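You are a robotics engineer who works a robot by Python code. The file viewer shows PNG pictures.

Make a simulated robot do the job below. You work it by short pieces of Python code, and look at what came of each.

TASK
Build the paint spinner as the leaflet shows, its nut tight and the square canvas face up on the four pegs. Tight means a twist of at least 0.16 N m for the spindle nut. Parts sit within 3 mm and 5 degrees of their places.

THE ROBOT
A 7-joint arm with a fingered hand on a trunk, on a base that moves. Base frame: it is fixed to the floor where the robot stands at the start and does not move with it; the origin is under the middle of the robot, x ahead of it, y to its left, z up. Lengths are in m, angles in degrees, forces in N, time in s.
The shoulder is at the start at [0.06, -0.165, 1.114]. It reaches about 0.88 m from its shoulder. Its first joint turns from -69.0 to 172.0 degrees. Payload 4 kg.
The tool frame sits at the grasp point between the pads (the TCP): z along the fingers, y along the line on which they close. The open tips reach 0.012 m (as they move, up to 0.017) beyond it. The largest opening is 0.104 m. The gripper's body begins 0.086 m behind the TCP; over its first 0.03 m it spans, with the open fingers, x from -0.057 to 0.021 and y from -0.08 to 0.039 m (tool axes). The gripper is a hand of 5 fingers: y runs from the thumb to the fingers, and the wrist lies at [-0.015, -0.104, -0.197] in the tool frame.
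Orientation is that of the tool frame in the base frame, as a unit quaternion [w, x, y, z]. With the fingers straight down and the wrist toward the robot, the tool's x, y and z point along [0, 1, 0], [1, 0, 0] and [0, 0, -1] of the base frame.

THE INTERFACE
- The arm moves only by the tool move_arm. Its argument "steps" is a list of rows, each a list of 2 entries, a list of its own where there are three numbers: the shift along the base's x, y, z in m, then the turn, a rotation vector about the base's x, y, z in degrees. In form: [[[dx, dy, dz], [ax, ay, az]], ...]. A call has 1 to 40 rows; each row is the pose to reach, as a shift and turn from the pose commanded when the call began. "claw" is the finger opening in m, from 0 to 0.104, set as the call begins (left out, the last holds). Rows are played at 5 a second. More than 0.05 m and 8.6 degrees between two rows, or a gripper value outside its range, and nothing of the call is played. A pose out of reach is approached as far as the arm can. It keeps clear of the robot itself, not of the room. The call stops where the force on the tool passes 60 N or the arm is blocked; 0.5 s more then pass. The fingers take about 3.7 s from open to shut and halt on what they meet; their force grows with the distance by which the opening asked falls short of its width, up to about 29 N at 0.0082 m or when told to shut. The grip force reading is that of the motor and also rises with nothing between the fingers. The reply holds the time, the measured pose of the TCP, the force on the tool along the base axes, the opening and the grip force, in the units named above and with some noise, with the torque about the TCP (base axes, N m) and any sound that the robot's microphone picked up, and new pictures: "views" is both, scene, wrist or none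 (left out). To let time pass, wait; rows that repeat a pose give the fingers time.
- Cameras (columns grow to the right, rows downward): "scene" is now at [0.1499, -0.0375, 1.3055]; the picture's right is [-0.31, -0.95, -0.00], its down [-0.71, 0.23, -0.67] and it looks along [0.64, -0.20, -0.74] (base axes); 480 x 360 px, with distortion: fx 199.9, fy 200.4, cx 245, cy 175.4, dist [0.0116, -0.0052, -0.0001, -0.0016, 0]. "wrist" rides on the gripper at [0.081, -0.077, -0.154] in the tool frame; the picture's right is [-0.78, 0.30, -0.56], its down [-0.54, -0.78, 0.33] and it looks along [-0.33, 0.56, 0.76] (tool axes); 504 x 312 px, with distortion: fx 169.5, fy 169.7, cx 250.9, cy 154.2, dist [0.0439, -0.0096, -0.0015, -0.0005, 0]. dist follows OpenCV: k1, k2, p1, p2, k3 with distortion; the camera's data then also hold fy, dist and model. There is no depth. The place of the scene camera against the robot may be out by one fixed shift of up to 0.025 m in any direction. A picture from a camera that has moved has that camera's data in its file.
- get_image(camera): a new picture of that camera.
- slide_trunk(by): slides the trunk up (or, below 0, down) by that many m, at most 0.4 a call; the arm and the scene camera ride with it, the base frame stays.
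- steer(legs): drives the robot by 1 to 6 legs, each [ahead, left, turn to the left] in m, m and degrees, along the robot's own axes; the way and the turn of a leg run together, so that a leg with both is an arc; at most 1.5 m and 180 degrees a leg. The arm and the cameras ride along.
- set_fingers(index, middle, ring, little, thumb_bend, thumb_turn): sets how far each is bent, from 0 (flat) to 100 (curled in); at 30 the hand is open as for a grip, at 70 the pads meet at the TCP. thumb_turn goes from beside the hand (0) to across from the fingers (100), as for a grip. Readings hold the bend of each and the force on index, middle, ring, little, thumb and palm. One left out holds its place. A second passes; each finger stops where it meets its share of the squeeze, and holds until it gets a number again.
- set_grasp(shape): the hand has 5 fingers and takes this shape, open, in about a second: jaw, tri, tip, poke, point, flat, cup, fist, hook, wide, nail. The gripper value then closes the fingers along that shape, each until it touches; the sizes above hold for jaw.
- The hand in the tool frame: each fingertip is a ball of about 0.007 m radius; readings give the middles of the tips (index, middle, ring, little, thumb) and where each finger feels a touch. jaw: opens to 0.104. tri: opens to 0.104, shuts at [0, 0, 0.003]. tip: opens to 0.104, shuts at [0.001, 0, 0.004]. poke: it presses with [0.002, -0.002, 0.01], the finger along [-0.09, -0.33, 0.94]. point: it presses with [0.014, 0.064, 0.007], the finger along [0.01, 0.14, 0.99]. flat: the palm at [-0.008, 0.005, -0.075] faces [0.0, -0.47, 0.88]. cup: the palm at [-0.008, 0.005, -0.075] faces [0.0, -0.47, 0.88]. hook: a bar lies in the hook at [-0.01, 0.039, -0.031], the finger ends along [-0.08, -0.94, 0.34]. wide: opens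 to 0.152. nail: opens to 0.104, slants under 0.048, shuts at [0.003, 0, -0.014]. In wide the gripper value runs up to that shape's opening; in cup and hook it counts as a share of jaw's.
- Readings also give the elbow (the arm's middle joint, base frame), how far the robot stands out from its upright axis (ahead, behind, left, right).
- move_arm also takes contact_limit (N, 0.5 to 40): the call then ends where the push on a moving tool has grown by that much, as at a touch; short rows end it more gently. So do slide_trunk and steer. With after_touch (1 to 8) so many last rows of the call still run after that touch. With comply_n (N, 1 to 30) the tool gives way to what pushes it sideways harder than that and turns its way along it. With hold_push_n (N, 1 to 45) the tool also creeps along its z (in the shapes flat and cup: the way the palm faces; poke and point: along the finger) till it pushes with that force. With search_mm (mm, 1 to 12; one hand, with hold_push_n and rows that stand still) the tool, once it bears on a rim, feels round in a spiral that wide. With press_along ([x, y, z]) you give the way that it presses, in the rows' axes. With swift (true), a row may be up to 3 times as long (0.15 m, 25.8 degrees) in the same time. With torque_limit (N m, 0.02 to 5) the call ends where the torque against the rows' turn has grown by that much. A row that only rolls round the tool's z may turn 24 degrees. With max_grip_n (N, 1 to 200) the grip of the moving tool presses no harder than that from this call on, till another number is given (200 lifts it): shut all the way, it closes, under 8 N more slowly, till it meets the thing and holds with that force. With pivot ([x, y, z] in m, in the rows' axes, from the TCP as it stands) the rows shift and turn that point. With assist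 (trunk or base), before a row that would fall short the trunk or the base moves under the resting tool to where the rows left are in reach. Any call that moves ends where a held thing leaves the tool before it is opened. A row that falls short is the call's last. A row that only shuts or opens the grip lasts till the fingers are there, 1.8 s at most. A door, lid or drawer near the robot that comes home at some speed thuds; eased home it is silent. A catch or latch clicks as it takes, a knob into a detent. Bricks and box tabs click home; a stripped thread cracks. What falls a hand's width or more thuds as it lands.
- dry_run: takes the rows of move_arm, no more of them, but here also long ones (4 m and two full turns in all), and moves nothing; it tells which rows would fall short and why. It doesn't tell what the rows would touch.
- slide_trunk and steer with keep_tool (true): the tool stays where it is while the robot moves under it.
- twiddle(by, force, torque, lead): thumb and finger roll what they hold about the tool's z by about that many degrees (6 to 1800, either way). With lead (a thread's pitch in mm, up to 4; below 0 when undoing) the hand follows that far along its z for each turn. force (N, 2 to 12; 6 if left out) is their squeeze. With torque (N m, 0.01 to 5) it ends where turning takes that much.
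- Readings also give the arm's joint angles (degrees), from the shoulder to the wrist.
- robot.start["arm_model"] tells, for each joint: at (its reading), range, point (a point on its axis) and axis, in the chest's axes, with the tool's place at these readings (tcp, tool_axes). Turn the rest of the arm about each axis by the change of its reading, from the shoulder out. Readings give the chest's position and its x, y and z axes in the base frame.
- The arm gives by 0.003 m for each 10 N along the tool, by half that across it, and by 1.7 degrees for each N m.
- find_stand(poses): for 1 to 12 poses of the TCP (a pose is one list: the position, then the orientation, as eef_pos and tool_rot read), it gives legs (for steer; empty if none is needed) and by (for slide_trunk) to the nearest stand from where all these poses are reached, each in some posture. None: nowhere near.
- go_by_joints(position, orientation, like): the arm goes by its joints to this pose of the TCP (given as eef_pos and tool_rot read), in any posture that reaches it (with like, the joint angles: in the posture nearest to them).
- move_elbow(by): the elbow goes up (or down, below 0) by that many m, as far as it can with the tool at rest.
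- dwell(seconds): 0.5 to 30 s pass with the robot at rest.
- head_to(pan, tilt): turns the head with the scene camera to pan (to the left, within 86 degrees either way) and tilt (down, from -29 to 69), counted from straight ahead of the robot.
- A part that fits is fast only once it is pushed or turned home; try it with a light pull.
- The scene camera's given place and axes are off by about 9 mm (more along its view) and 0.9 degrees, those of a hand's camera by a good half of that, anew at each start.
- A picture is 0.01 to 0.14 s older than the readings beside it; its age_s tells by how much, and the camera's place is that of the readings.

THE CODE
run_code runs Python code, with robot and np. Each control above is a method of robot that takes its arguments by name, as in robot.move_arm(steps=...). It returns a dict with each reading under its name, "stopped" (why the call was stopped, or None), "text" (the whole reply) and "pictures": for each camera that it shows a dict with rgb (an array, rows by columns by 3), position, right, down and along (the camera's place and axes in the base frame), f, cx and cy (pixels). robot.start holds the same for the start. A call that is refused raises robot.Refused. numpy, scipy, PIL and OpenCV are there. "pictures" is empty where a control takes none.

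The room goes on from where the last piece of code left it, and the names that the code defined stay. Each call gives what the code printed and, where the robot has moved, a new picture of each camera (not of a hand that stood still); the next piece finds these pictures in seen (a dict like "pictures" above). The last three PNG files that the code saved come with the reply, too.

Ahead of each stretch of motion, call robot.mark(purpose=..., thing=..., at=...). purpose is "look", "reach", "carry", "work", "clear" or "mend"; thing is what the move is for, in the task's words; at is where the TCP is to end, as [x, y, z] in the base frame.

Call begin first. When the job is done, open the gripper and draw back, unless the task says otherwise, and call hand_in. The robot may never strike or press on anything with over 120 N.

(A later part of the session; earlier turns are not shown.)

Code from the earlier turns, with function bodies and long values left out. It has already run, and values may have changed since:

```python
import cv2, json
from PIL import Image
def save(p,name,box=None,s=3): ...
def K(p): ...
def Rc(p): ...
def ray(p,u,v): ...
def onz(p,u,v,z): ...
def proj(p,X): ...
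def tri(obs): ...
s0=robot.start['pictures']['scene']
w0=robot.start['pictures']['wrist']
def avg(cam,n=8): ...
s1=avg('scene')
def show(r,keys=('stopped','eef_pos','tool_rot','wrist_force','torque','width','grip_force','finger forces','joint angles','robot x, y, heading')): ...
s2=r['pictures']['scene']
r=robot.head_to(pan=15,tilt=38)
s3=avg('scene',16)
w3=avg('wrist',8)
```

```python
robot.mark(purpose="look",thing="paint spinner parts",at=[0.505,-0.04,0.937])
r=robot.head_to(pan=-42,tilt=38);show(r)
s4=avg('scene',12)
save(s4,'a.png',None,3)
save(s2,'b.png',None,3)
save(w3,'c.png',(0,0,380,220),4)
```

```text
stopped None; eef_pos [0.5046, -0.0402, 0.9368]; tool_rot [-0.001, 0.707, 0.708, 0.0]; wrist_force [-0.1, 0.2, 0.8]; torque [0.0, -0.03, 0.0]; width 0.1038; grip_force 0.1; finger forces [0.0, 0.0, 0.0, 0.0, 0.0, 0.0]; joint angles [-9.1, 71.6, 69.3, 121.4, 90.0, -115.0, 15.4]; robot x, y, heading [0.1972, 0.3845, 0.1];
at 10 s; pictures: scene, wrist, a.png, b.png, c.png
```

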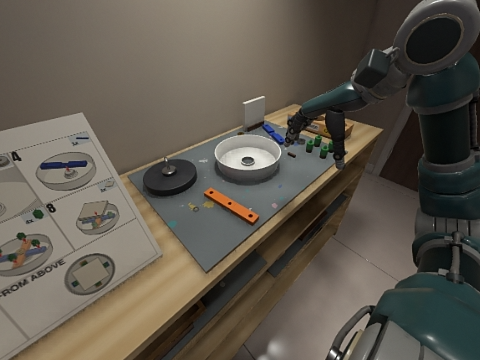

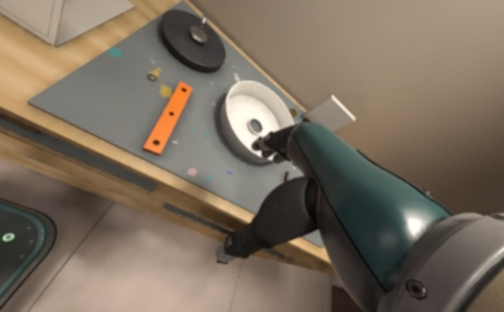

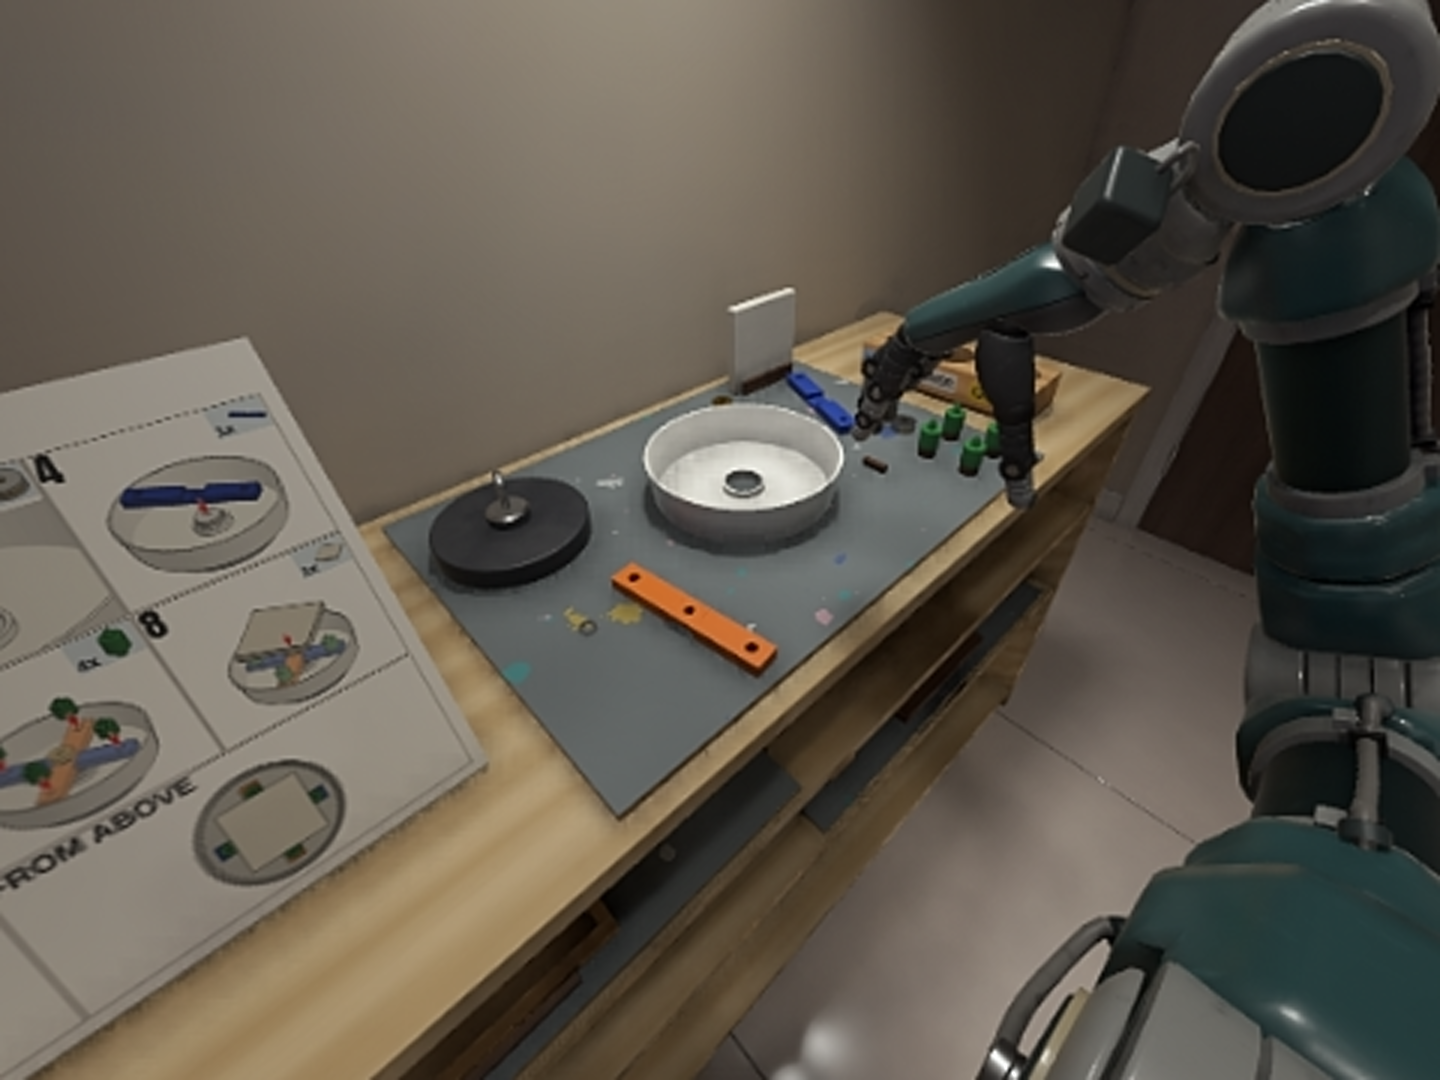

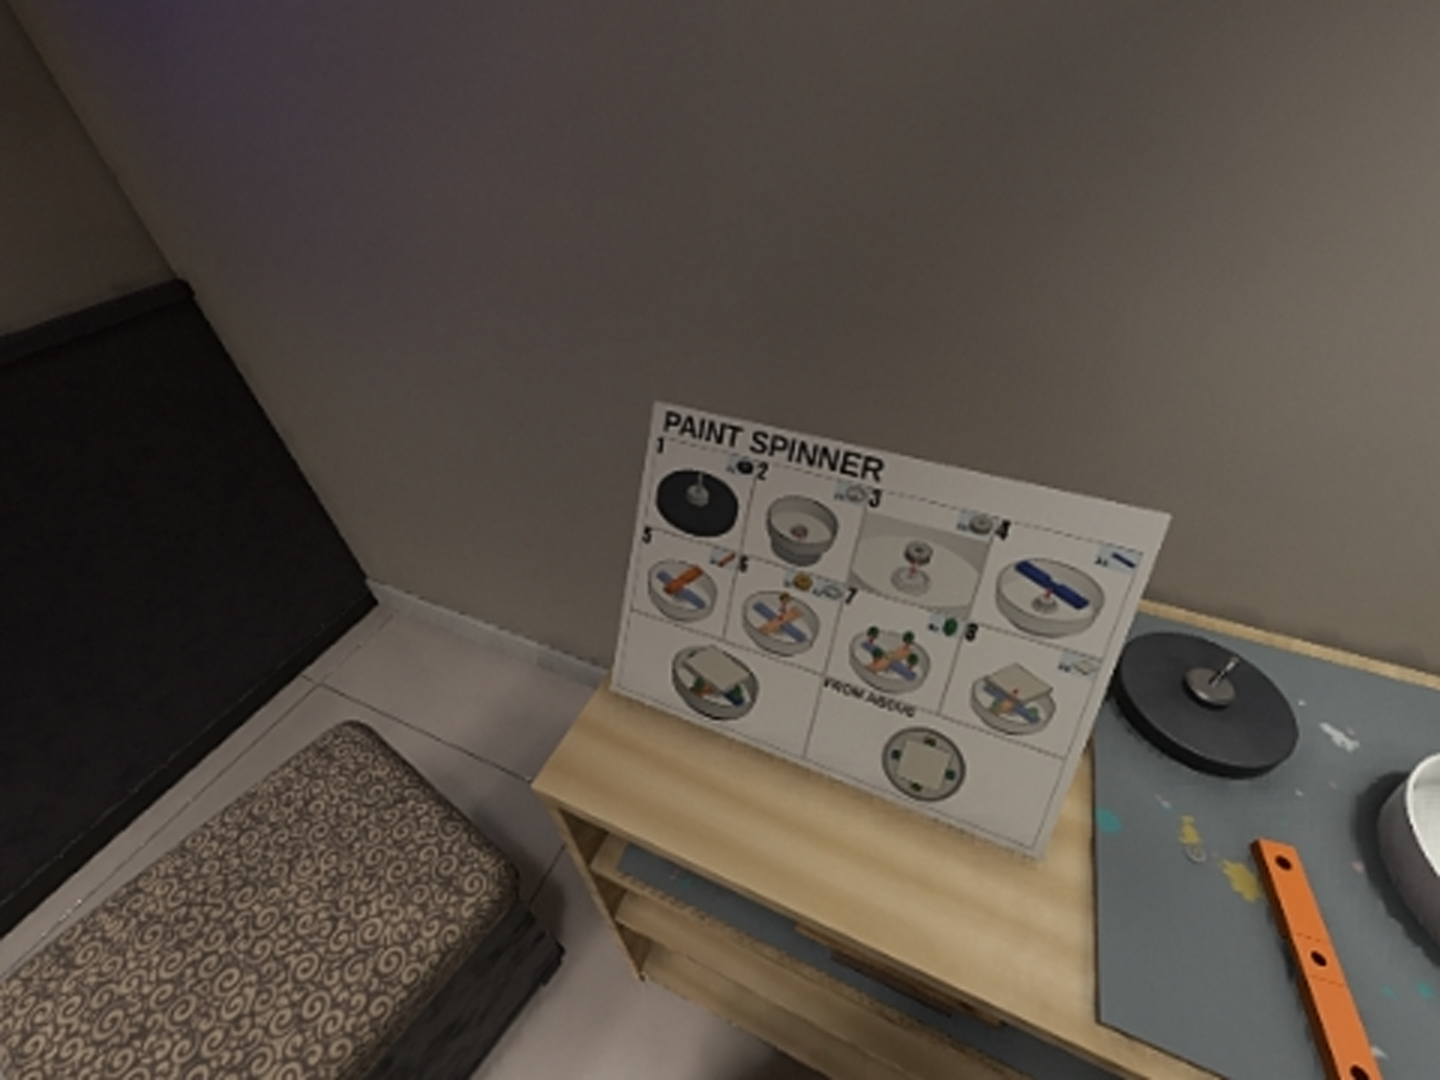

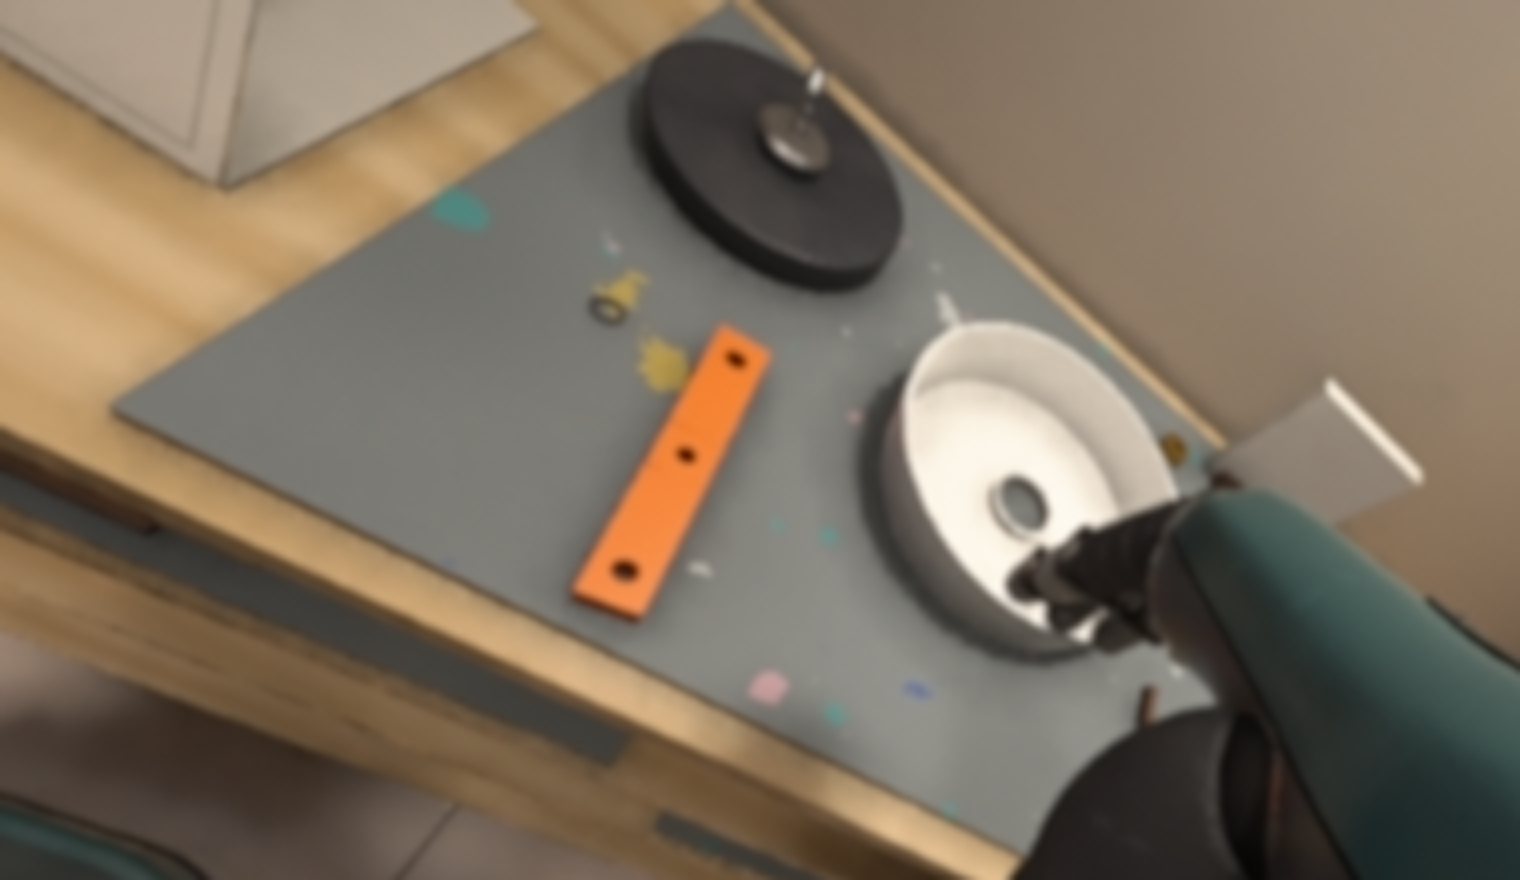

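```python
from scipy.spatial.transform import Rotation as Rot
from scipy.optimize import least_squares
def rect(p,z,x0,x1,y0,y1,res=0.001,interp=cv2.INTER_CUBIC):
    xs=np.arange(x1,x0,-res); ys=np.arange(y1,y0,-res)
    X,Y=np.meshgrid(xs,ys,indexing='ij')
    P=np.stack([X.ravel(),Y.ravel(),np.full(X.size,z)],1)
    uv=fproj(p,P).reshape(X.shape+(2,)).astype(np.float32)
    return cv2.remap(p['rgb'],uv[...,0],uv[...,1],interp)
def fproj(p,X):
    Xc=(np.atleast_2d(X)-np.array(p['position']))@Rc(p)
    zc=np.maximum(Xc[:,2],1e-3)
    x=Xc[:,0]/zc;y=Xc[:,1]/zc
    k1,k2,p1,p2,k3=p['dist'];r2=np.minimum(x*x+y*y,4.5)
    f=1+k1*r2+k2*r2*r2+k3*r2**3
    xd=x*f+2*p1*x*y+p2*(r2+2*x*x); yd=y*f+p1*(r2+2*y*y)+2*p2*x*y
    return np.stack([p['f']*xd+p['cx'],p['fy']*yd+p['cy']],1)
ims=[rect(p,0.77,0.5,0.98,-0.42,0.28,0.001) for p in (s0,s1,s2,s3,s4,w0,w3)]
Image.fromarray(np.vstack([np.hstack(ims[0:2]),np.hstack([ims[2],ims[4]])])).save('a.png')
Image.fromarray(np.vstack([np.hstack(ims[5:7]),np.hstack([ims[3],ims[3]])])).save('b.png')
```

```text
at 10 s; pictures: a.png, b.png
```

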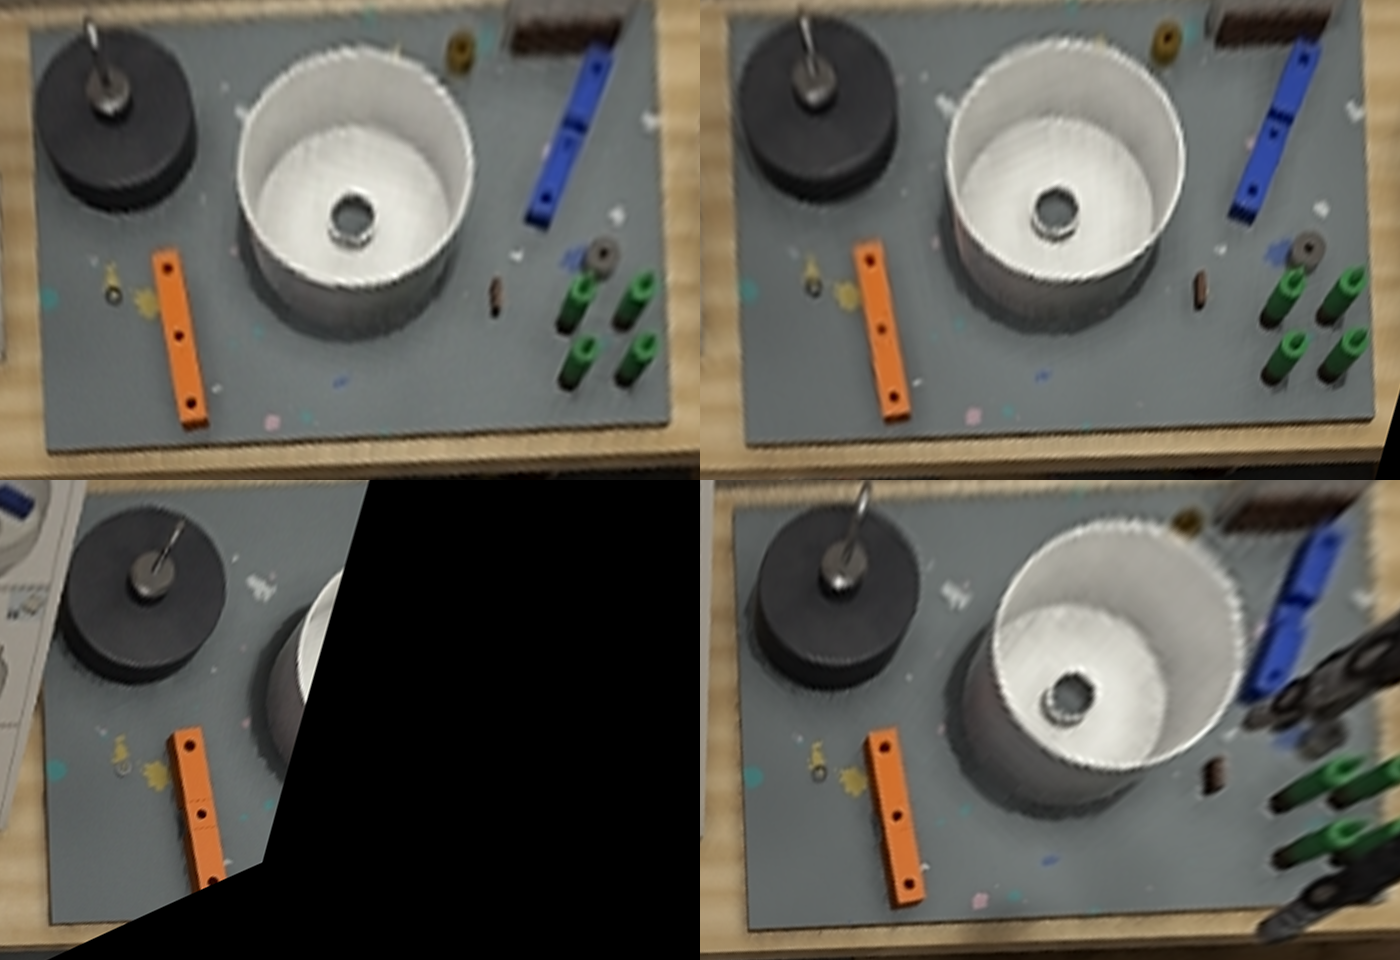

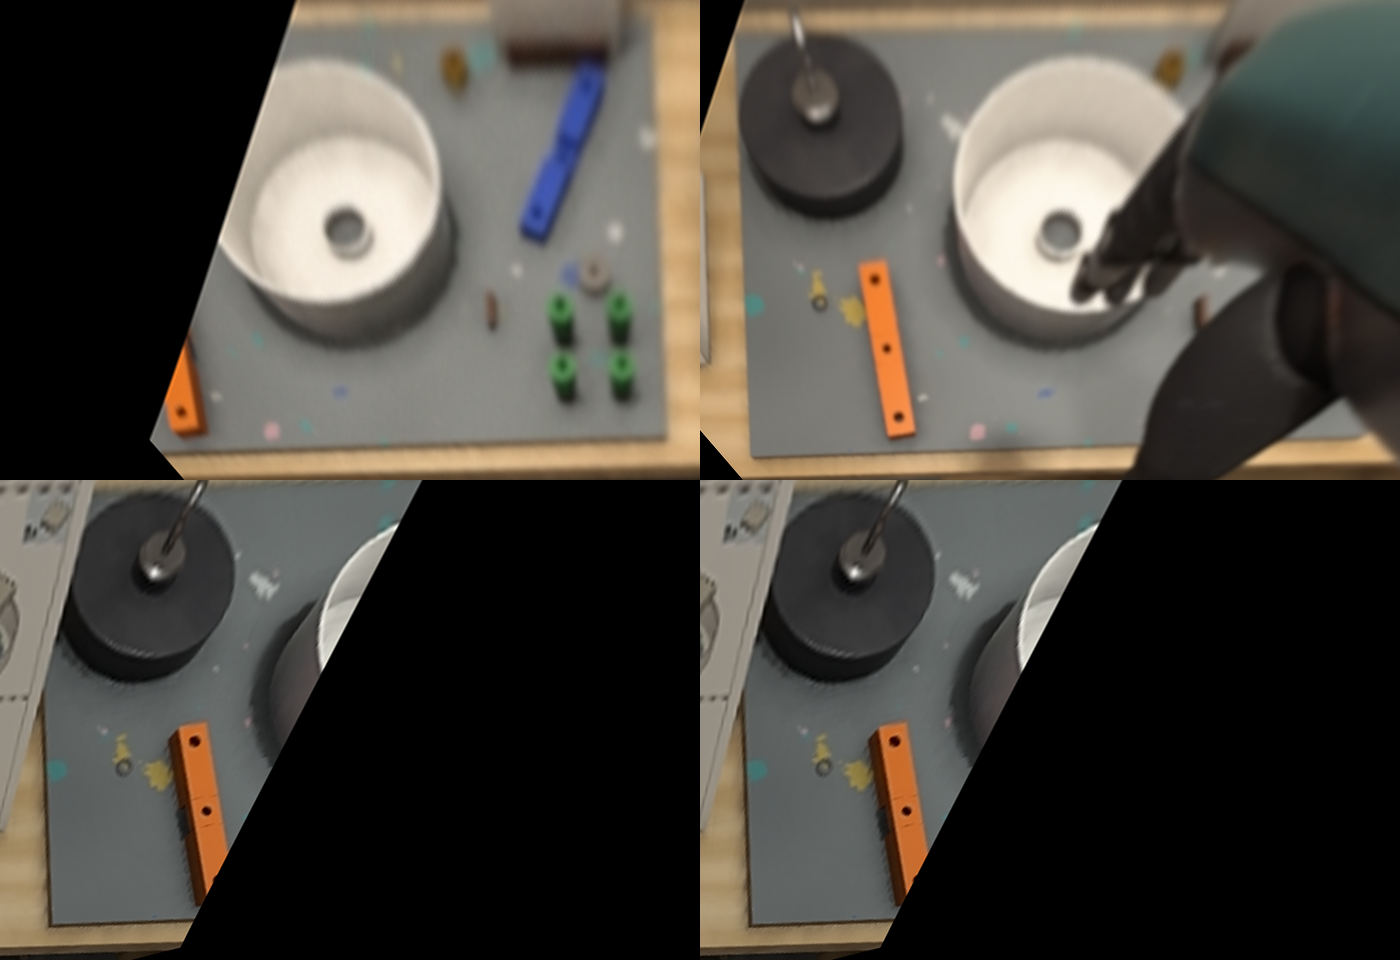

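```python
V={'s0':s0,'s1':s1,'s2':s2,'s3':s3,'s4':s4,'w0':w0,'w3':w3}
for k,p in V.items(): p['cam']='scene' if k[0]=='s' else 'wrist'
man={
's0':dict(tealB=(49,298),pink=(272,423),teal1=(307,417),blue1=(341,381),white1=(216,389),teal2=(258,330),pink2=(234,251),white2=(517,255),white3=(617,214),white4=(651,122),oh1=(167,267),oh2=(178,336),oh3=(191,403),bh1=(597,67),bh3=(546,197)),
's1':dict(tealB=(49,292),pink=(273,416),teal1=(309,412),blue1=(343,376),white1=(218,383),teal2=(259,322),pink2=(236,243),white2=(520,249),white3=(621,209),white4=(656,111),oh1=(170,260),oh2=(181,329),oh3=(194,397),bh1=(604,58),bh3=(551,190)),
's2':dict(tealB=(56,291),pink2=(246,242),teal2=(268,324),oh1=(189,265),oh2=(201,334)),
's3':dict(tealB=(57,290),pink2=(247,242),oh1=(194,261),oh2=(206,331)),
's4':dict(tealB=(53,296),pink=(280,420),teal1=(316,416),blue1=(351,380),teal2=(266,326),pink2=(243,247),oh1=(185,267),oh2=(197,335),oh3=(209,404)),
'w0':dict(pink=(271,431),teal1=(306,427),blue1=(340,392),white1=(216,397),teal2=(258,341),white2=(516,270),white3=(614,232),white4=(647,137),oh3=(181,411),bh1=(587,85),bh3=(537,213)),
'w3':dict(tealB=(54,305),pink=(277,431),teal1=(312,428),blue1=(346,393),white1=(222,397),teal2=(264,341),pink2=(241,261),oh1=(175,279),oh2=(187,348),oh3=(198,417)),
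}
RAD=dict(tealB=0.016,pink=0.014,white4=0.02,white3=0.016,blue1=0.013)
def blob(p,X,rad=0.011,it=3,res=0.0005):
    X=np.array(X,float)
    for i in range(it):
        n=int(rad/res)+6
        g=np.arange(-n,n+1)*res
        A,B=np.meshgrid(g,g,indexing='ij')
        P=np.stack([X[0]+A.ravel(),X[1]+B.ravel(),np.full(A.size,X[2])],1)
        uv=fproj(p,P).reshape(A.shape+(2,)).astype(np.float32)
        im=cv2.remap(p['rgb'].astype(np.float32),uv[...,0],uv[...,1],cv2.INTER_LINEAR)
        R=np.hypot(A,B)
        ring=(R>rad*0.9)&(R<rad+0.003)
        bg=np.median(im[ring],0)
        c=im[R<rad*0.3].mean(0)-bg
        if np.linalg.norm(c)<1e-3: return fproj(p,X)[0],0,0,X
        d=(im-bg)@c/np.linalg.norm(c)
        perp=np.linalg.norm((im-bg)-d[...,None]*c/np.linalg.norm(c),axis=2)
        mx=d[R<rad*0.6].max()
        w=np.clip(d-0.35*mx,0,None)*(R<rad)*(perp<0.6*mx+4)
        if w.sum()<=0: return fproj(p,X)[0],0,0,X
        X[0]+=(w*A).sum()/w.sum();X[1]+=(w*B).sum()/w.sum()
    return fproj(p,X)[0],c,np.abs(d[ring]).mean(),X
OBS=[]
for k,m in man.items():
    for n,(c,r_) in m.items():
        X=[0.98-r_*0.001,0.28-c*0.001,0.77]
        uv,cc,rn,X2=blob(V[k],X,RAD.get(n,0.009 if n[1]=='h' and n[0] in 'ob' else 0.011))
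        if np.linalg.norm(X2-X)>0.003: print('far',k,n,X2-X); uv=fproj(V[k],X)[0]
        OBS.append((k,n,uv))
CAL={'scene':np.zeros(9),'wrist':np.zeros(6)}
def cor(p,cal=None):
    c=(cal or CAL)[p['cam']]
    R=Rc(p); U,_,Vt=np.linalg.svd(R); R=U@Vt
    q=dict(p); pos=np.array(p['position'])+R@c[:3]
    if len(c)>6: pos=pos+c[6:9]
    R2=R@Rot.from_rotvec(c[3:6]).as_matrix()
    q['position']=pos;q['right'],q['down'],q['along']=R2.T
    return q
LM={};ZM=0.77
FLAT=lambda n: n[:4] in('teal','pink','blue','whit','yell','spot')
EXTRA=[]
def BA(verbose=True):
    global ZM
    names=sorted({n for _,n,_ in OBS})
    for n in names:
        if n not in LM:
            k,_,uv=[o for o in OBS if o[1]==n][0]; LM[n]=onz(cor(V[k]),*uv,ZM+(0 if FLAT(n) else 0.012))
    x0=np.r_[CAL['scene'],CAL['wrist'],ZM,np.concatenate([LM[n] for n in names])]
    views=sorted({k for k,_,_ in OBS})
    idx={k:[i for i,o in enumerate(OBS) if o[0]==k] for k in views}
    li=np.array([names.index(o[1]) for o in OBS]); UV=np.array([o[2] for o in OBS])
    fl=np.array([FLAT(n) for n in names])
    def f(x,raw=False):
        cal={'scene':x[:9],'wrist':x[9:15]};L=x[16:].reshape(-1,3)
        e=np.zeros_like(UV)
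        for k in views: e[idx[k]]=fproj(cor(V[k],cal),L[li[idx[k]]])-UV[idx[k]]
        if raw: return e
        pri=np.r_[x[:3]/[.005,.005,.008],x[3:6]/0.01,x[6:9]/0.012,x[9:12]/0.004,x[12:15]/0.006]
        ex=[g(cal,x[15],dict(zip(names,L))) for g in EXTRA]
        return np.concatenate([e.ravel()/0.25,pri,(L[fl,2]-x[15])/0.0001]+ex)
    s=least_squares(f,x0,loss='soft_l1',f_scale=2,x_scale=0.001)
    x=s.x;CAL['scene']=x[:9];CAL['wrist']=x[9:15];ZM=x[15]
    for n,l in zip(names,x[16:].reshape(-1,3)): LM[n]=l
    e=f(x,True); sd=np.sqrt(np.diag(np.linalg.pinv(s.jac.T@s.jac)))
    if verbose:
        print('rms',np.sqrt((e**2).mean()),'ZM',ZM,sd[15]);print(CAL);print('sd',sd[:15])
        for o,ee in zip(OBS,e):
            if np.abs(ee).max()>0.7: print('  res',o[0],o[1],ee)
    return e
e=BA()
for n in LM: print(n,LM[n])
```

```text
far s0 white4 [ 0.0017 -0.0096  0.    ]
far s1 white4 [-0.0013 -0.0044  0.    ]
far s4 teal2 [-0.0041  0.0014  0.    ]
far s4 pink2 [-0.0025  0.0033  0.    ]
far w0 white4 [-0.0009 -0.0258  0.    ]
rms 0.13241223262611163 ZM 0.7722032246076329 0.003921418942725924
{'scene': array([ 0.0022, -0.0031, -0.0009, -0.0048, -0.0014,  0.0129, -0.0065, -0.0061, -0.0068]), 'wrist': array([ 0.0001, -0.0011, -0.0004, -0.0078,  0.0041,  0.0001])}
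sd [0.0009 0.0025 0.0017 0.0017 0.0011 0.0011 0.0039 0.0039 0.0046 0.0038 0.0039 0.0038 0.0018 0.0015 0.0009]
bh1 [ 0.8694 -0.3134  0.7863]
bh3 [ 0.7471 -0.2645  0.7859]
blue1 [ 0.5856 -0.0668  0.7722]
oh1 [0.6867 0.0997 0.7856]
oh2 [0.6214 0.0889 0.7858]
oh3 [0.5562 0.078  0.7862]
pink [0.5475 0.0014 0.7722]
pink2 [0.7161 0.0378 0.7722]
teal1 [ 0.5515 -0.0326  0.7722]
teal2 [0.6372 0.0145 0.7722]
tealB [0.6731 0.2216 0.7722]
white1 [0.5816 0.0553 0.7722]
white2 [ 0.7056 -0.242   0.7722]
white3 [ 0.7437 -0.3394  0.7722]
white4 [ 0.8363 -0.3729  0.7722]
at 10 s; pictures: none, as the robot has not moved
```

```python
def crop(p,X,half,s,lines=None,gain=1.0,col=(255,0,0)):
    c=fproj(p,X)[0]; 
    M=np.array([[1/s,0,c[0]-half],[0,1/s,c[1]-half]])
    n=int(2*half*s)
    im=cv2.warpAffine(p['rgb'],M,(n,n),flags=cv2.INTER_CUBIC|cv2.WARP_INVERSE_MAP)
    im=np.clip(im.astype(float)*gain,0,255).astype(np.uint8)
    for L in lines or []:
        uv=(fproj(p,L)-(c-half))*s
        if len(uv)==1: cv2.drawMarker(im,tuple(np.round(uv[0]).astype(int).tolist()),col,cv2.MARKER_CROSS,8,1)
        else: cv2.polylines(im,[np.round(uv*16).astype(np.int32)],False,col,1,cv2.LINE_AA,4)
    return im
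def cropm(p,X,size,n=460,lines=None,gain=1.0):
    d=(np.array(X)-p['position'])@p['along']; half=size/2*p['f']/d
    im=crop(p,X,half,(n+0.5)/(2*half),lines,gain)
    return im[:n,:n]
def grid(ims,name,cols=3):
    ims=list(ims)
    while len(ims)%cols: ims.append(np.zeros_like(ims[0]))
    Image.fromarray(np.vstack([np.hstack(ims[i:i+cols]) for i in range(0,len(ims),cols)])).save(name)
def circ(c,r,n=60,R=np.eye(3)):
    t=np.linspace(0,2*np.pi,n); return np.array(c)+np.stack([r*np.cos(t),r*np.sin(t),0*t],1)@R.T
from scipy.ndimage import map_coordinates
from scipy.optimize import minimize
def samp(p,P,ch=None):
    uv=fproj(p,P); im=p['rgb'].astype(float)
    if ch is None: im=im.mean(2)
    else: im=im@np.array(ch,float)
    return map_coordinates(im,[uv[:,1],uv[:,0]],order=1,mode='nearest')
C={k:cor(p) for k,p in V.items()}
# rim: bright ridge
def rimcost(x,views):
    s=0
    for k in views:
        a=samp(C[k],circ(x[:3],x[3],120)); b=samp(C[k],circ(x[:3],x[3]+0.006,120)); c=samp(C[k],circ(x[:3],x[3]-0.006,120))
        s+=np.minimum(a-b,a-c).clip(-10,50).mean()
    return -s
best=None
for z in (0.815,0.825,0.835):
    c0=onz(C['s0'],204.5,149,z)
    s=minimize(rimcost,[c0[0],c0[1],z,0.103],args=(['s0','s1','s4','w0','w3'],),method='Nelder-Mead',options=dict(xatol=1e-5,initial_simplex=np.array([c0[0],c0[1],z,0.103])+np.vstack([np.zeros(4),np.eye(4)*0.004])))
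    print(s.x,s.fun)
    if best is None or s.fun<best.fun: best=s
bw=best.x
grid([cropm(C[k],[bw[0],bw[1],0.8],0.3,lines=[circ(bw[:3],bw[3]),circ([bw[0],bw[1],0.785],0.022),circ([bw[0],bw[1],ZM],0.1)]) for k in ('s0','s1','s4','w0','w3')],'a.png')
grid([cropm(C[k],[0.83,0.155,0.8],0.2,gain=1.5) for k in ('s0','s1','s2','s3','s4','w3')],'b.png')
```

```text
[ 0.7346 -0.079   0.8224  0.1013] -54.542079234448465
[ 0.7221 -0.0763  0.8251  0.1072] 0.19316663322641858
[ 0.7346 -0.079   0.8225  0.1013] -54.54209419965699
at 10 s; pictures: a.png, b.png
```

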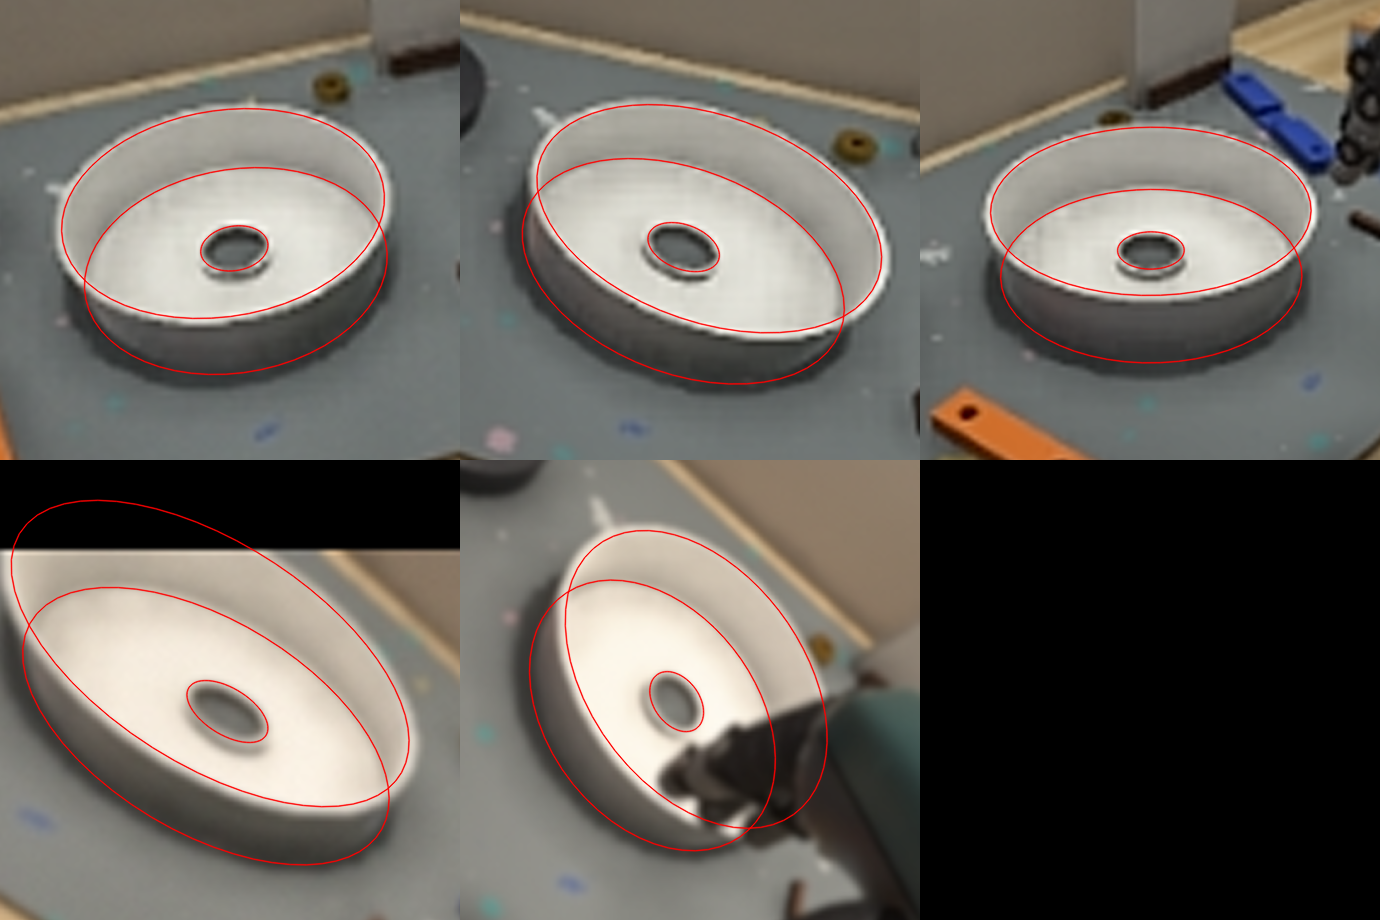

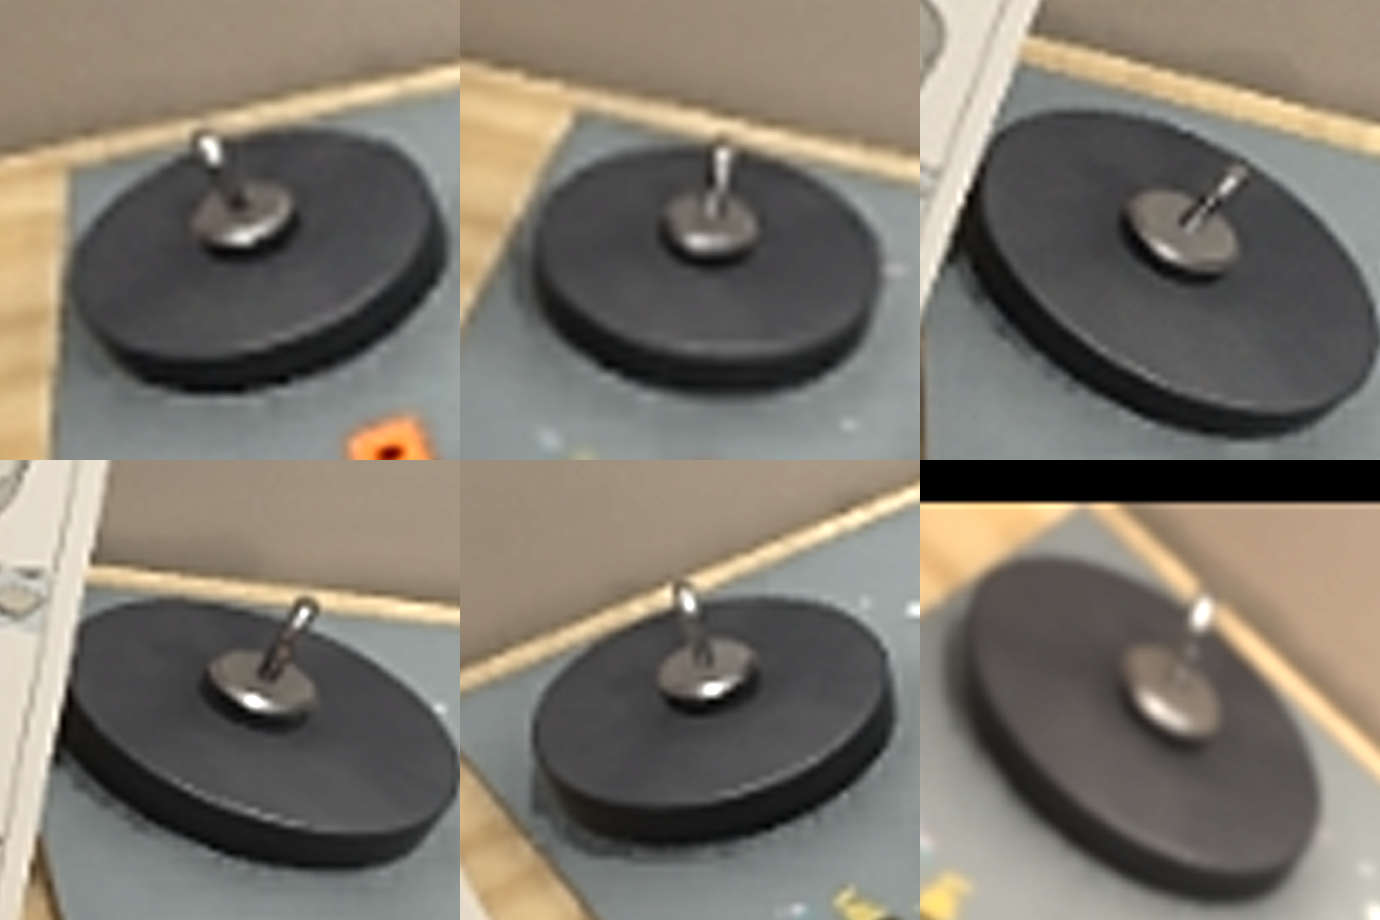

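```python
def hullpts(p,P,step=0.7):
    uv=fproj(p,P).astype(np.float32)
    h=cv2.convexHull(uv)[:,0].astype(float); h=np.vstack([h,h[:1]])
    d=np.diff(h,axis=0);L=np.linalg.norm(d,axis=1);s=np.r_[0,np.cumsum(L)]
    n=120;t=(np.arange(n)+.5)/n*s[-1];i=np.clip(np.searchsorted(s,t)-1,0,len(L)-1)
    q=h[i]+d[i]*((t-s[i])/L[i])[:,None];nn=np.stack([d[i,1],-d[i,0]],1)/L[i][:,None]
    if ((q-q.mean(0))*nn).sum()<0: nn=-nn
    return q,nn
def edgescore(p,P,ch,cap=40,dd=0.8):
    q,nn=hullpts(p,P); im=p['rgb'].astype(float)@np.array(ch,float)
    a=map_coordinates(im,[(q-nn*dd)[:,1],(q-nn*dd)[:,0]],order=1,mode='nearest');b=map_coordinates(im,[(q+nn*dd)[:,1],(q+nn*dd)[:,0]],order=1,mode='nearest')
    return (cap*np.tanh((a-b)/cap)).mean()
def nm(f,x0,st):
    x0=np.array(x0,float)
    for i in range(2):
        s=minimize(f,x0,method='Nelder-Mead',options=dict(xatol=2e-5,fatol=1e-3,maxiter=1500,initial_simplex=x0+np.vstack([np.zeros(len(x0)),np.diag(np.ones(len(x0))*st)])));x0=s.x
    return s.x,s.fun
def cyl(x,y,z0,z1,r): return np.vstack([circ([x,y,z0],r),circ([x,y,z1],r)])
vs=('s0','s1','s2','s3','s4','w3')
xb,f=nm(lambda x:-sum(edgescore(C[k],cyl(x[0],x[1],ZM,x[2],x[3]),[-.33,-.33,-.33],80) for k in vs),[0.83,0.15,0.795,0.075],0.003);print(xb,f)
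def uncrop(p,X,size,n,px,py):
    d=(np.array(X)-p['position'])@p['along']; half=size/2*p['f']/d; s=(n+0.5)/(2*half)
    c=fproj(p,X)[0]; return c-half+np.array([px%n,py%n])/s
X0=[0.83,0.155,0.8]
print(tri([(C[k],*uncrop(C[k],X0,0.2,460,*q)) for k,q in zip(vs,[(203,136),(724,142),(1240,170),(309,602),(682,586),(1208,592)])]))
print(tri([(C[k],*uncrop(C[k],X0,0.2,460,*q)) for k,q in zip(vs,[(241,212),(710,220),(1186,226),(264,678),(707,667),(1177,685)])]))
grid([cropm(C[k],X0,0.2,gain=1.5,lines=[circ([xb[0],xb[1],xb[2]],xb[3]),circ([xb[0],xb[1],ZM],xb[3]),circ([xb[0],xb[1],0.808],0.02),circ([xb[0],xb[1],0.85],0.004)]) for k in vs],'b.png')
grid([cropm(C[k],X,0.2,gain=1.3) for X in ([0.64,-0.32,0.79],[0.88,-0.27,0.82]) for k in ('s1','s4','w0')],'a.png')
```

```text
[0.8288 0.1462 0.7963 0.0741] -221.41552700146323
(array([0.8273, 0.1462, 0.8511]), [array([-0.1, -0.2]), array([ 0.1, -0.2]), array([-0.1,  0.3]), array([-0. ,  0.1]), array([-0.1, -0.1]), array([-0.1,  0.4])])
(array([0.828 , 0.1464, 0.8102]), [array([ 0.1, -0.2]), array([ 0.2, -0.1]), array([-0. ,  0.2]), array([-0. ,  0.1]), array([-0.3, -0.3]), array([-0.6,  0.4])])
at 10 s; pictures: b.png, a.png
```

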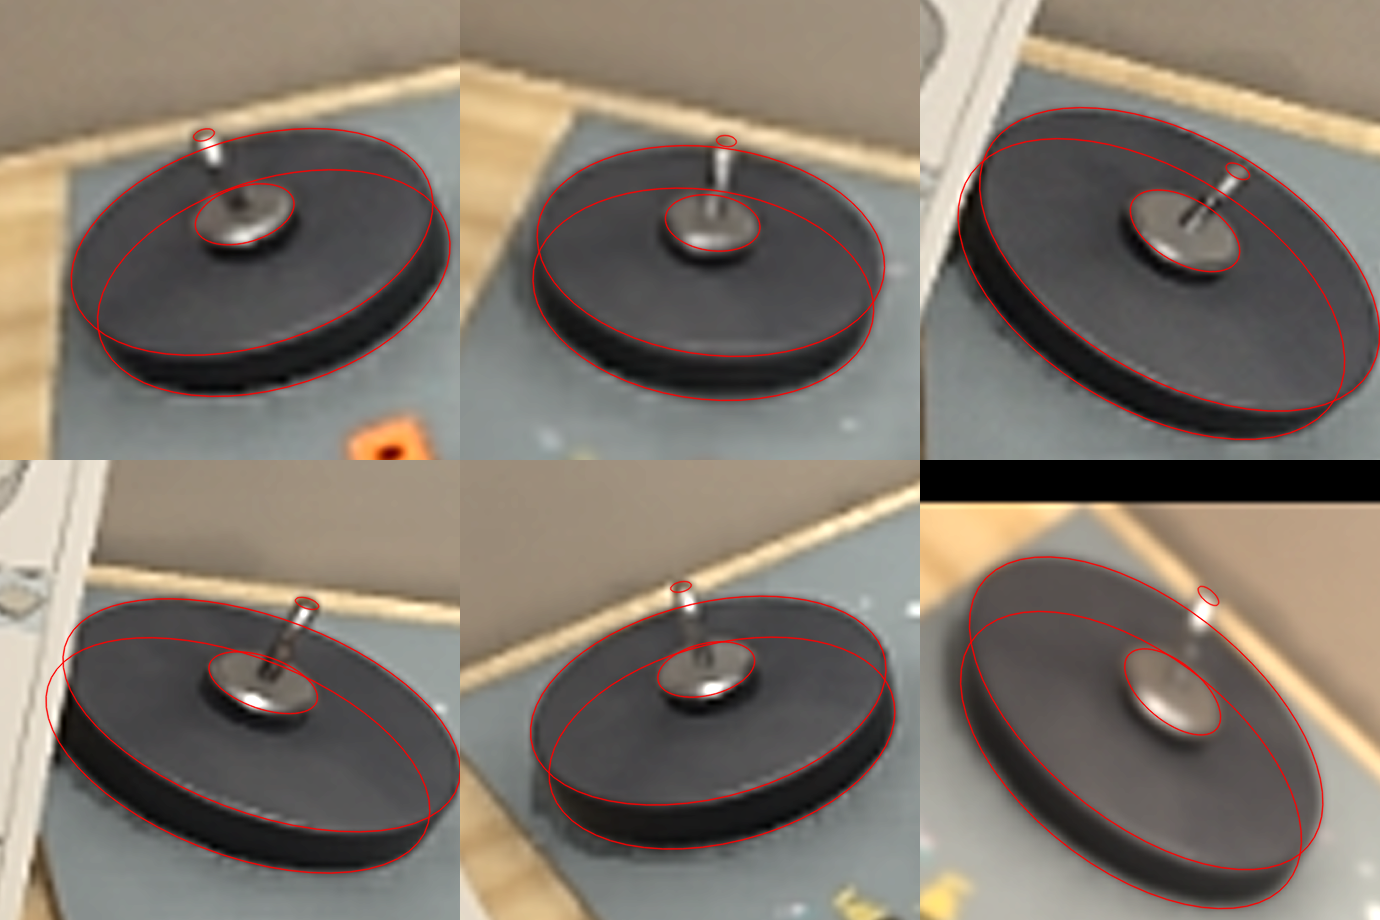

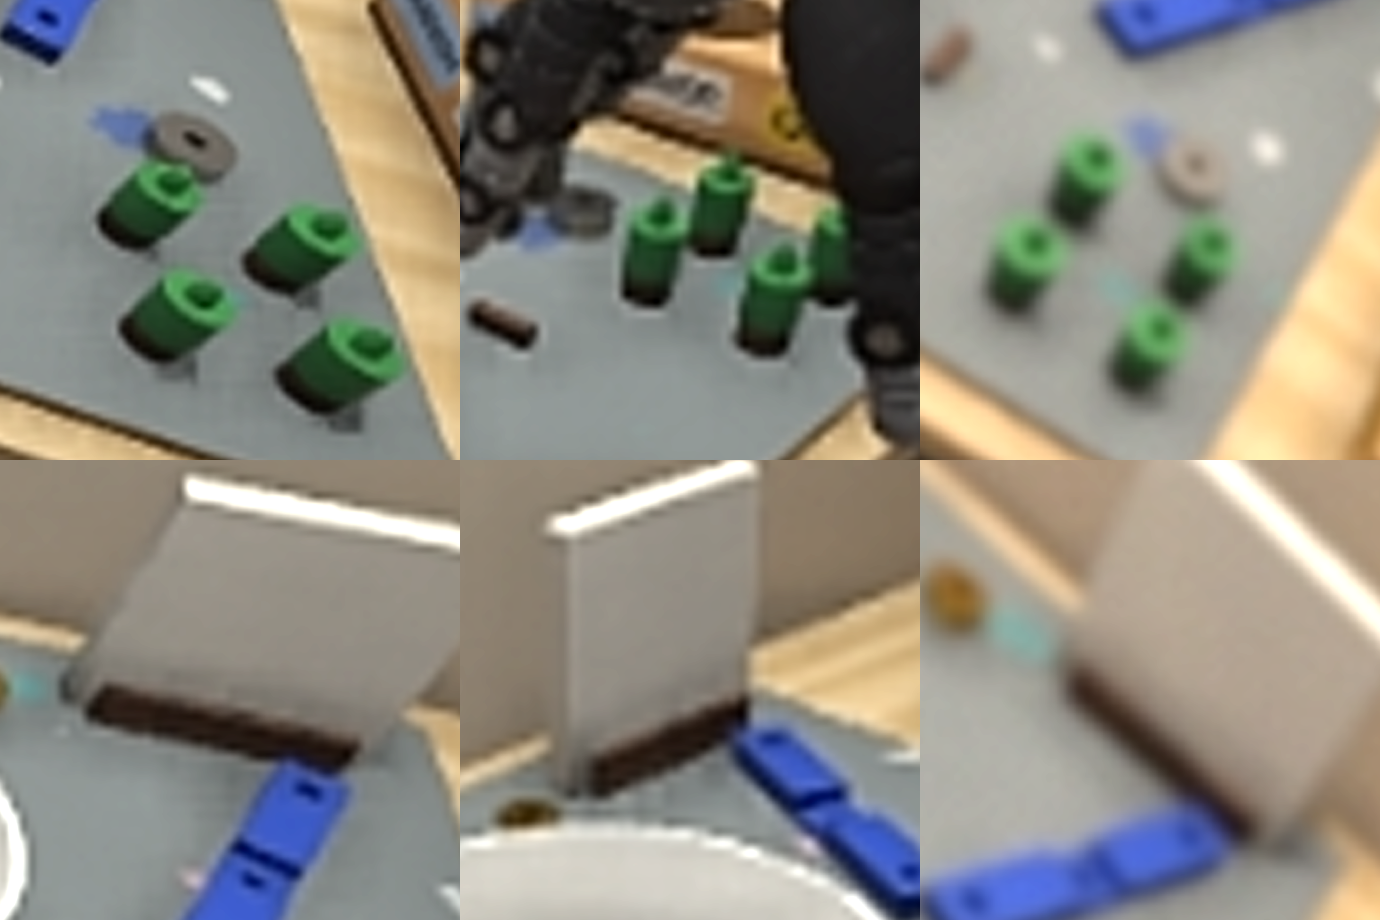

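```python
R0=np.array([[0,1,0],[1,0,0],[0,0,-1.]]).T
def Rz(a): return Rot.from_euler('z',a,degrees=True).as_matrix()
def Rx(a): return Rot.from_euler('x',a,degrees=True).as_matrix()
def Ry(a): return Rot.from_euler('y',a,degrees=True).as_matrix()
def Rt(psi): return Rz(psi)@R0
def q2R(q): return Rot.from_quat([q[1],q[2],q[3],q[0]]).as_matrix()
def R2q(R): q=Rot.from_matrix(R).as_quat(); return [float(q[3]),float(q[0]),float(q[1]),float(q[2])]
AM=robot.start['arm_model']
def FK(q):
    T=np.eye(4);pts=[]
    for i in range(7):
        a=np.array(AM['axis'][i]);a/=np.linalg.norm(a);p=np.array(AM['point'][i])
        pts.append(T[:3,:3]@p+T[:3,3])
        R=Rot.from_rotvec(a*np.radians(q[i]-AM['at'][i])).as_matrix();M=np.eye(4);M[:3,:3]=R;M[:3,3]=p-R@p;T=T@M
    return T[:3,:3]@np.array(AM['tcp'])+T[:3,3],T[:3,:3]@np.array(AM['tool_axes']).T,np.array(pts)
RG=np.array(AM['range'])
def IK(P,R,chest,q0,w=0.0003):
    def f(q):
        p,Rr,pts=FK(q)
        return np.r_[(p+chest-P)*10,Rot.from_matrix(Rr@R.T).as_rotvec()*2,(q-q0)*w]
    s=least_squares(f,np.clip(q0,RG[:,0]+1,RG[:,1]-1),bounds=(RG[:,0],RG[:,1]))
    return s.x,np.linalg.norm(s.fun[:6]),FK(s.x)[2]+chest
poses=dict(bowl=([0.635,-0.08,0.80],0),bowlp=([0.73,0.146,0.90],0),spacer=([0.70,-0.32,0.78],0),blue=([0.81,-0.29,0.78],68),sp0=([0.828,0.146,0.84],0),sp90=([0.828,0.146,0.84],90),orange=([0.62,0.09,0.78],99),washer=([0.675,0.157,0.775],30),nut=([0.9,-0.18,0.78],0),peg=([0.59,-0.345,0.8],0))
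qs=np.array(AM['at'])
for ch in ([0.21,0.10,1.10],[0.21,0.10,1.18]):
    print(ch)
    for n,(P,psi) in poses.items():
        q,e,pts=IK(np.array(P),Rt(psi),np.array(ch),qs);print('  ',n,q.round(),round(e,3),pts[3].round(2))
print(robot.find_stand(poses=[list(P)+R2q(Rt(psi)) for P,psi in poses.values()]))
```

```text
[0.21, 0.1, 1.1]
   bowl [  4.  33.  -9. 136.  22. -96.  29.] 0.001 [ 0.31 -0.24  0.82]
   bowlp [-66. 147.  63. 119.  61. -58.  97.] 0.491 [ 0.54 -0.23  1.21]
   spacer [  1.  47.  16. 103.  50. -74.  -1.] 0.0 [ 0.29 -0.31  0.87]
   blue [  50.   34.    2.   45.   58. -100.  -86.] 0.001 [ 0.5  -0.25  0.94]
   sp0 [-66. 147.  52. 108.  55. -39.  95.] 0.956 [ 0.54 -0.23  1.21]
   sp90 [ 55.  -1. -19.  62.  52. -99. -60.] 0.001 [ 0.56 -0.05  0.92]
   orange [  24.   17.  -23.  112.   64. -105.  -50.] 0.0 [ 0.42 -0.15  0.81]
   washer [ 21.   8. -36. 117.  13. -92.  13.] 0.001 [ 0.41 -0.1   0.79]
   nut [ 41.  22.  -8.  72.  24. -75.   0.] 0.0 [ 0.49 -0.19  0.88]
   peg [-23.  44.  41. 116.  58. -77.  -7.] 0.0 [ 0.19 -0.31  0.88]
[0.21, 0.1, 1.18]
   bowl [ -6.  27.  -8. 129.  14. -81.  23.] 0.001 [ 0.26 -0.21  0.88]
   bowlp [  33.    3.  -39.  110.    0. -104.   39.] 0.001 [ 0.47 -0.07  0.9 ]
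   spacer [ -1.  40.  14.  96.  45. -66.  -8.] 0.0 [ 0.28 -0.28  0.92]
   blue [ 50.  31.   4.  32.  53. -92. -96.] 0.002 [ 0.51 -0.24  1.01]
   sp0 [ 36.  -2. -32.  85.  -2. -85.  32.] 0.001 [ 0.48 -0.04  0.91]
   sp90 [ 50.  -2. -19.  57.  49. -92. -68.] 0.001 [ 0.54 -0.05  0.98]
   orange [ 17.  17. -24. 105.  59. -96. -61.] 0.0 [ 0.38 -0.15  0.87]
   washer [ 12.   6. -34. 110.   8. -79.   7.] 0.001 [ 0.36 -0.09  0.85]
   nut [ 37.  19.  -6.  64.  21. -64.  -4.] 0.0 [ 0.48 -0.17  0.94]
   peg [-24.  38.  34. 110.  53. -67. -13.] 0.0 [ 0.18 -0.28  0.94]
{'stopped': None, 'text': 'legs: [[0.0, -0.375, 0.0], [0.0, 0.0, 30.0]]\nby: -0.1', 'legs': [[0.0, -0.375, 0.0], [0.0, 0.0, 30.0]], 'by': -0.1, 'pictures': {}}
at 10 s; pictures: scene, wrist
```

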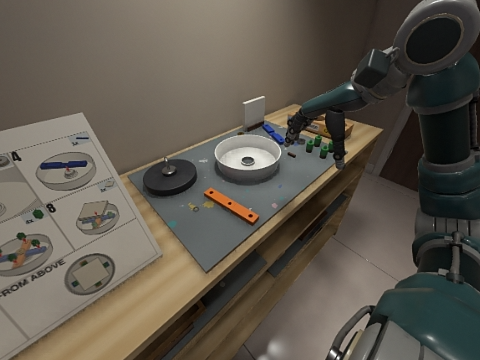

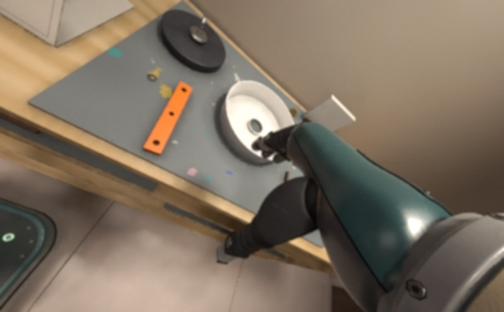

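```python
robot.mark(purpose="reach",thing="bowl",at=[0.635,-0.08,0.80])
r=robot.steer(legs=[[0.02,-0.31,0]]);show(r)
def snap(name,cams=('scene','wrist'),n=6):
    for cam in cams:
        p=avg(cam,n);p['cam']=cam;k=cam[0]+name;V[k]=p;C[k]=cor(p)
snap('5',n=10)
save(V['s5'],'a.png',None,3);save(V['w5'],'b.png',None,3)
g=robot.get_image(camera='wrist');print(g.keys(),g.get('text'))
```

```text
stopped None; eef_pos [0.5198, -0.3592, 0.9373]; tool_rot [0.0, 0.709, 0.705, 0.0]; wrist_force [-0.6, -0.1, -0.1]; torque [0.0, -0.01, -0.03]; width 0.1038; grip_force 0.0; finger forces [0.0, 0.0, 0.1, 0.1, 0.0, 0.1]; joint angles [-9.1, 71.7, 69.3, 121.5, 90.1, -115.0, 15.5]; robot x, y, heading [0.2198, 0.0654, -0.4]; 
dict_keys(['stopped', 'text', 'taken', 'pictures']) taken
at 13 s; pictures: scene, wrist, a.png, b.png
```

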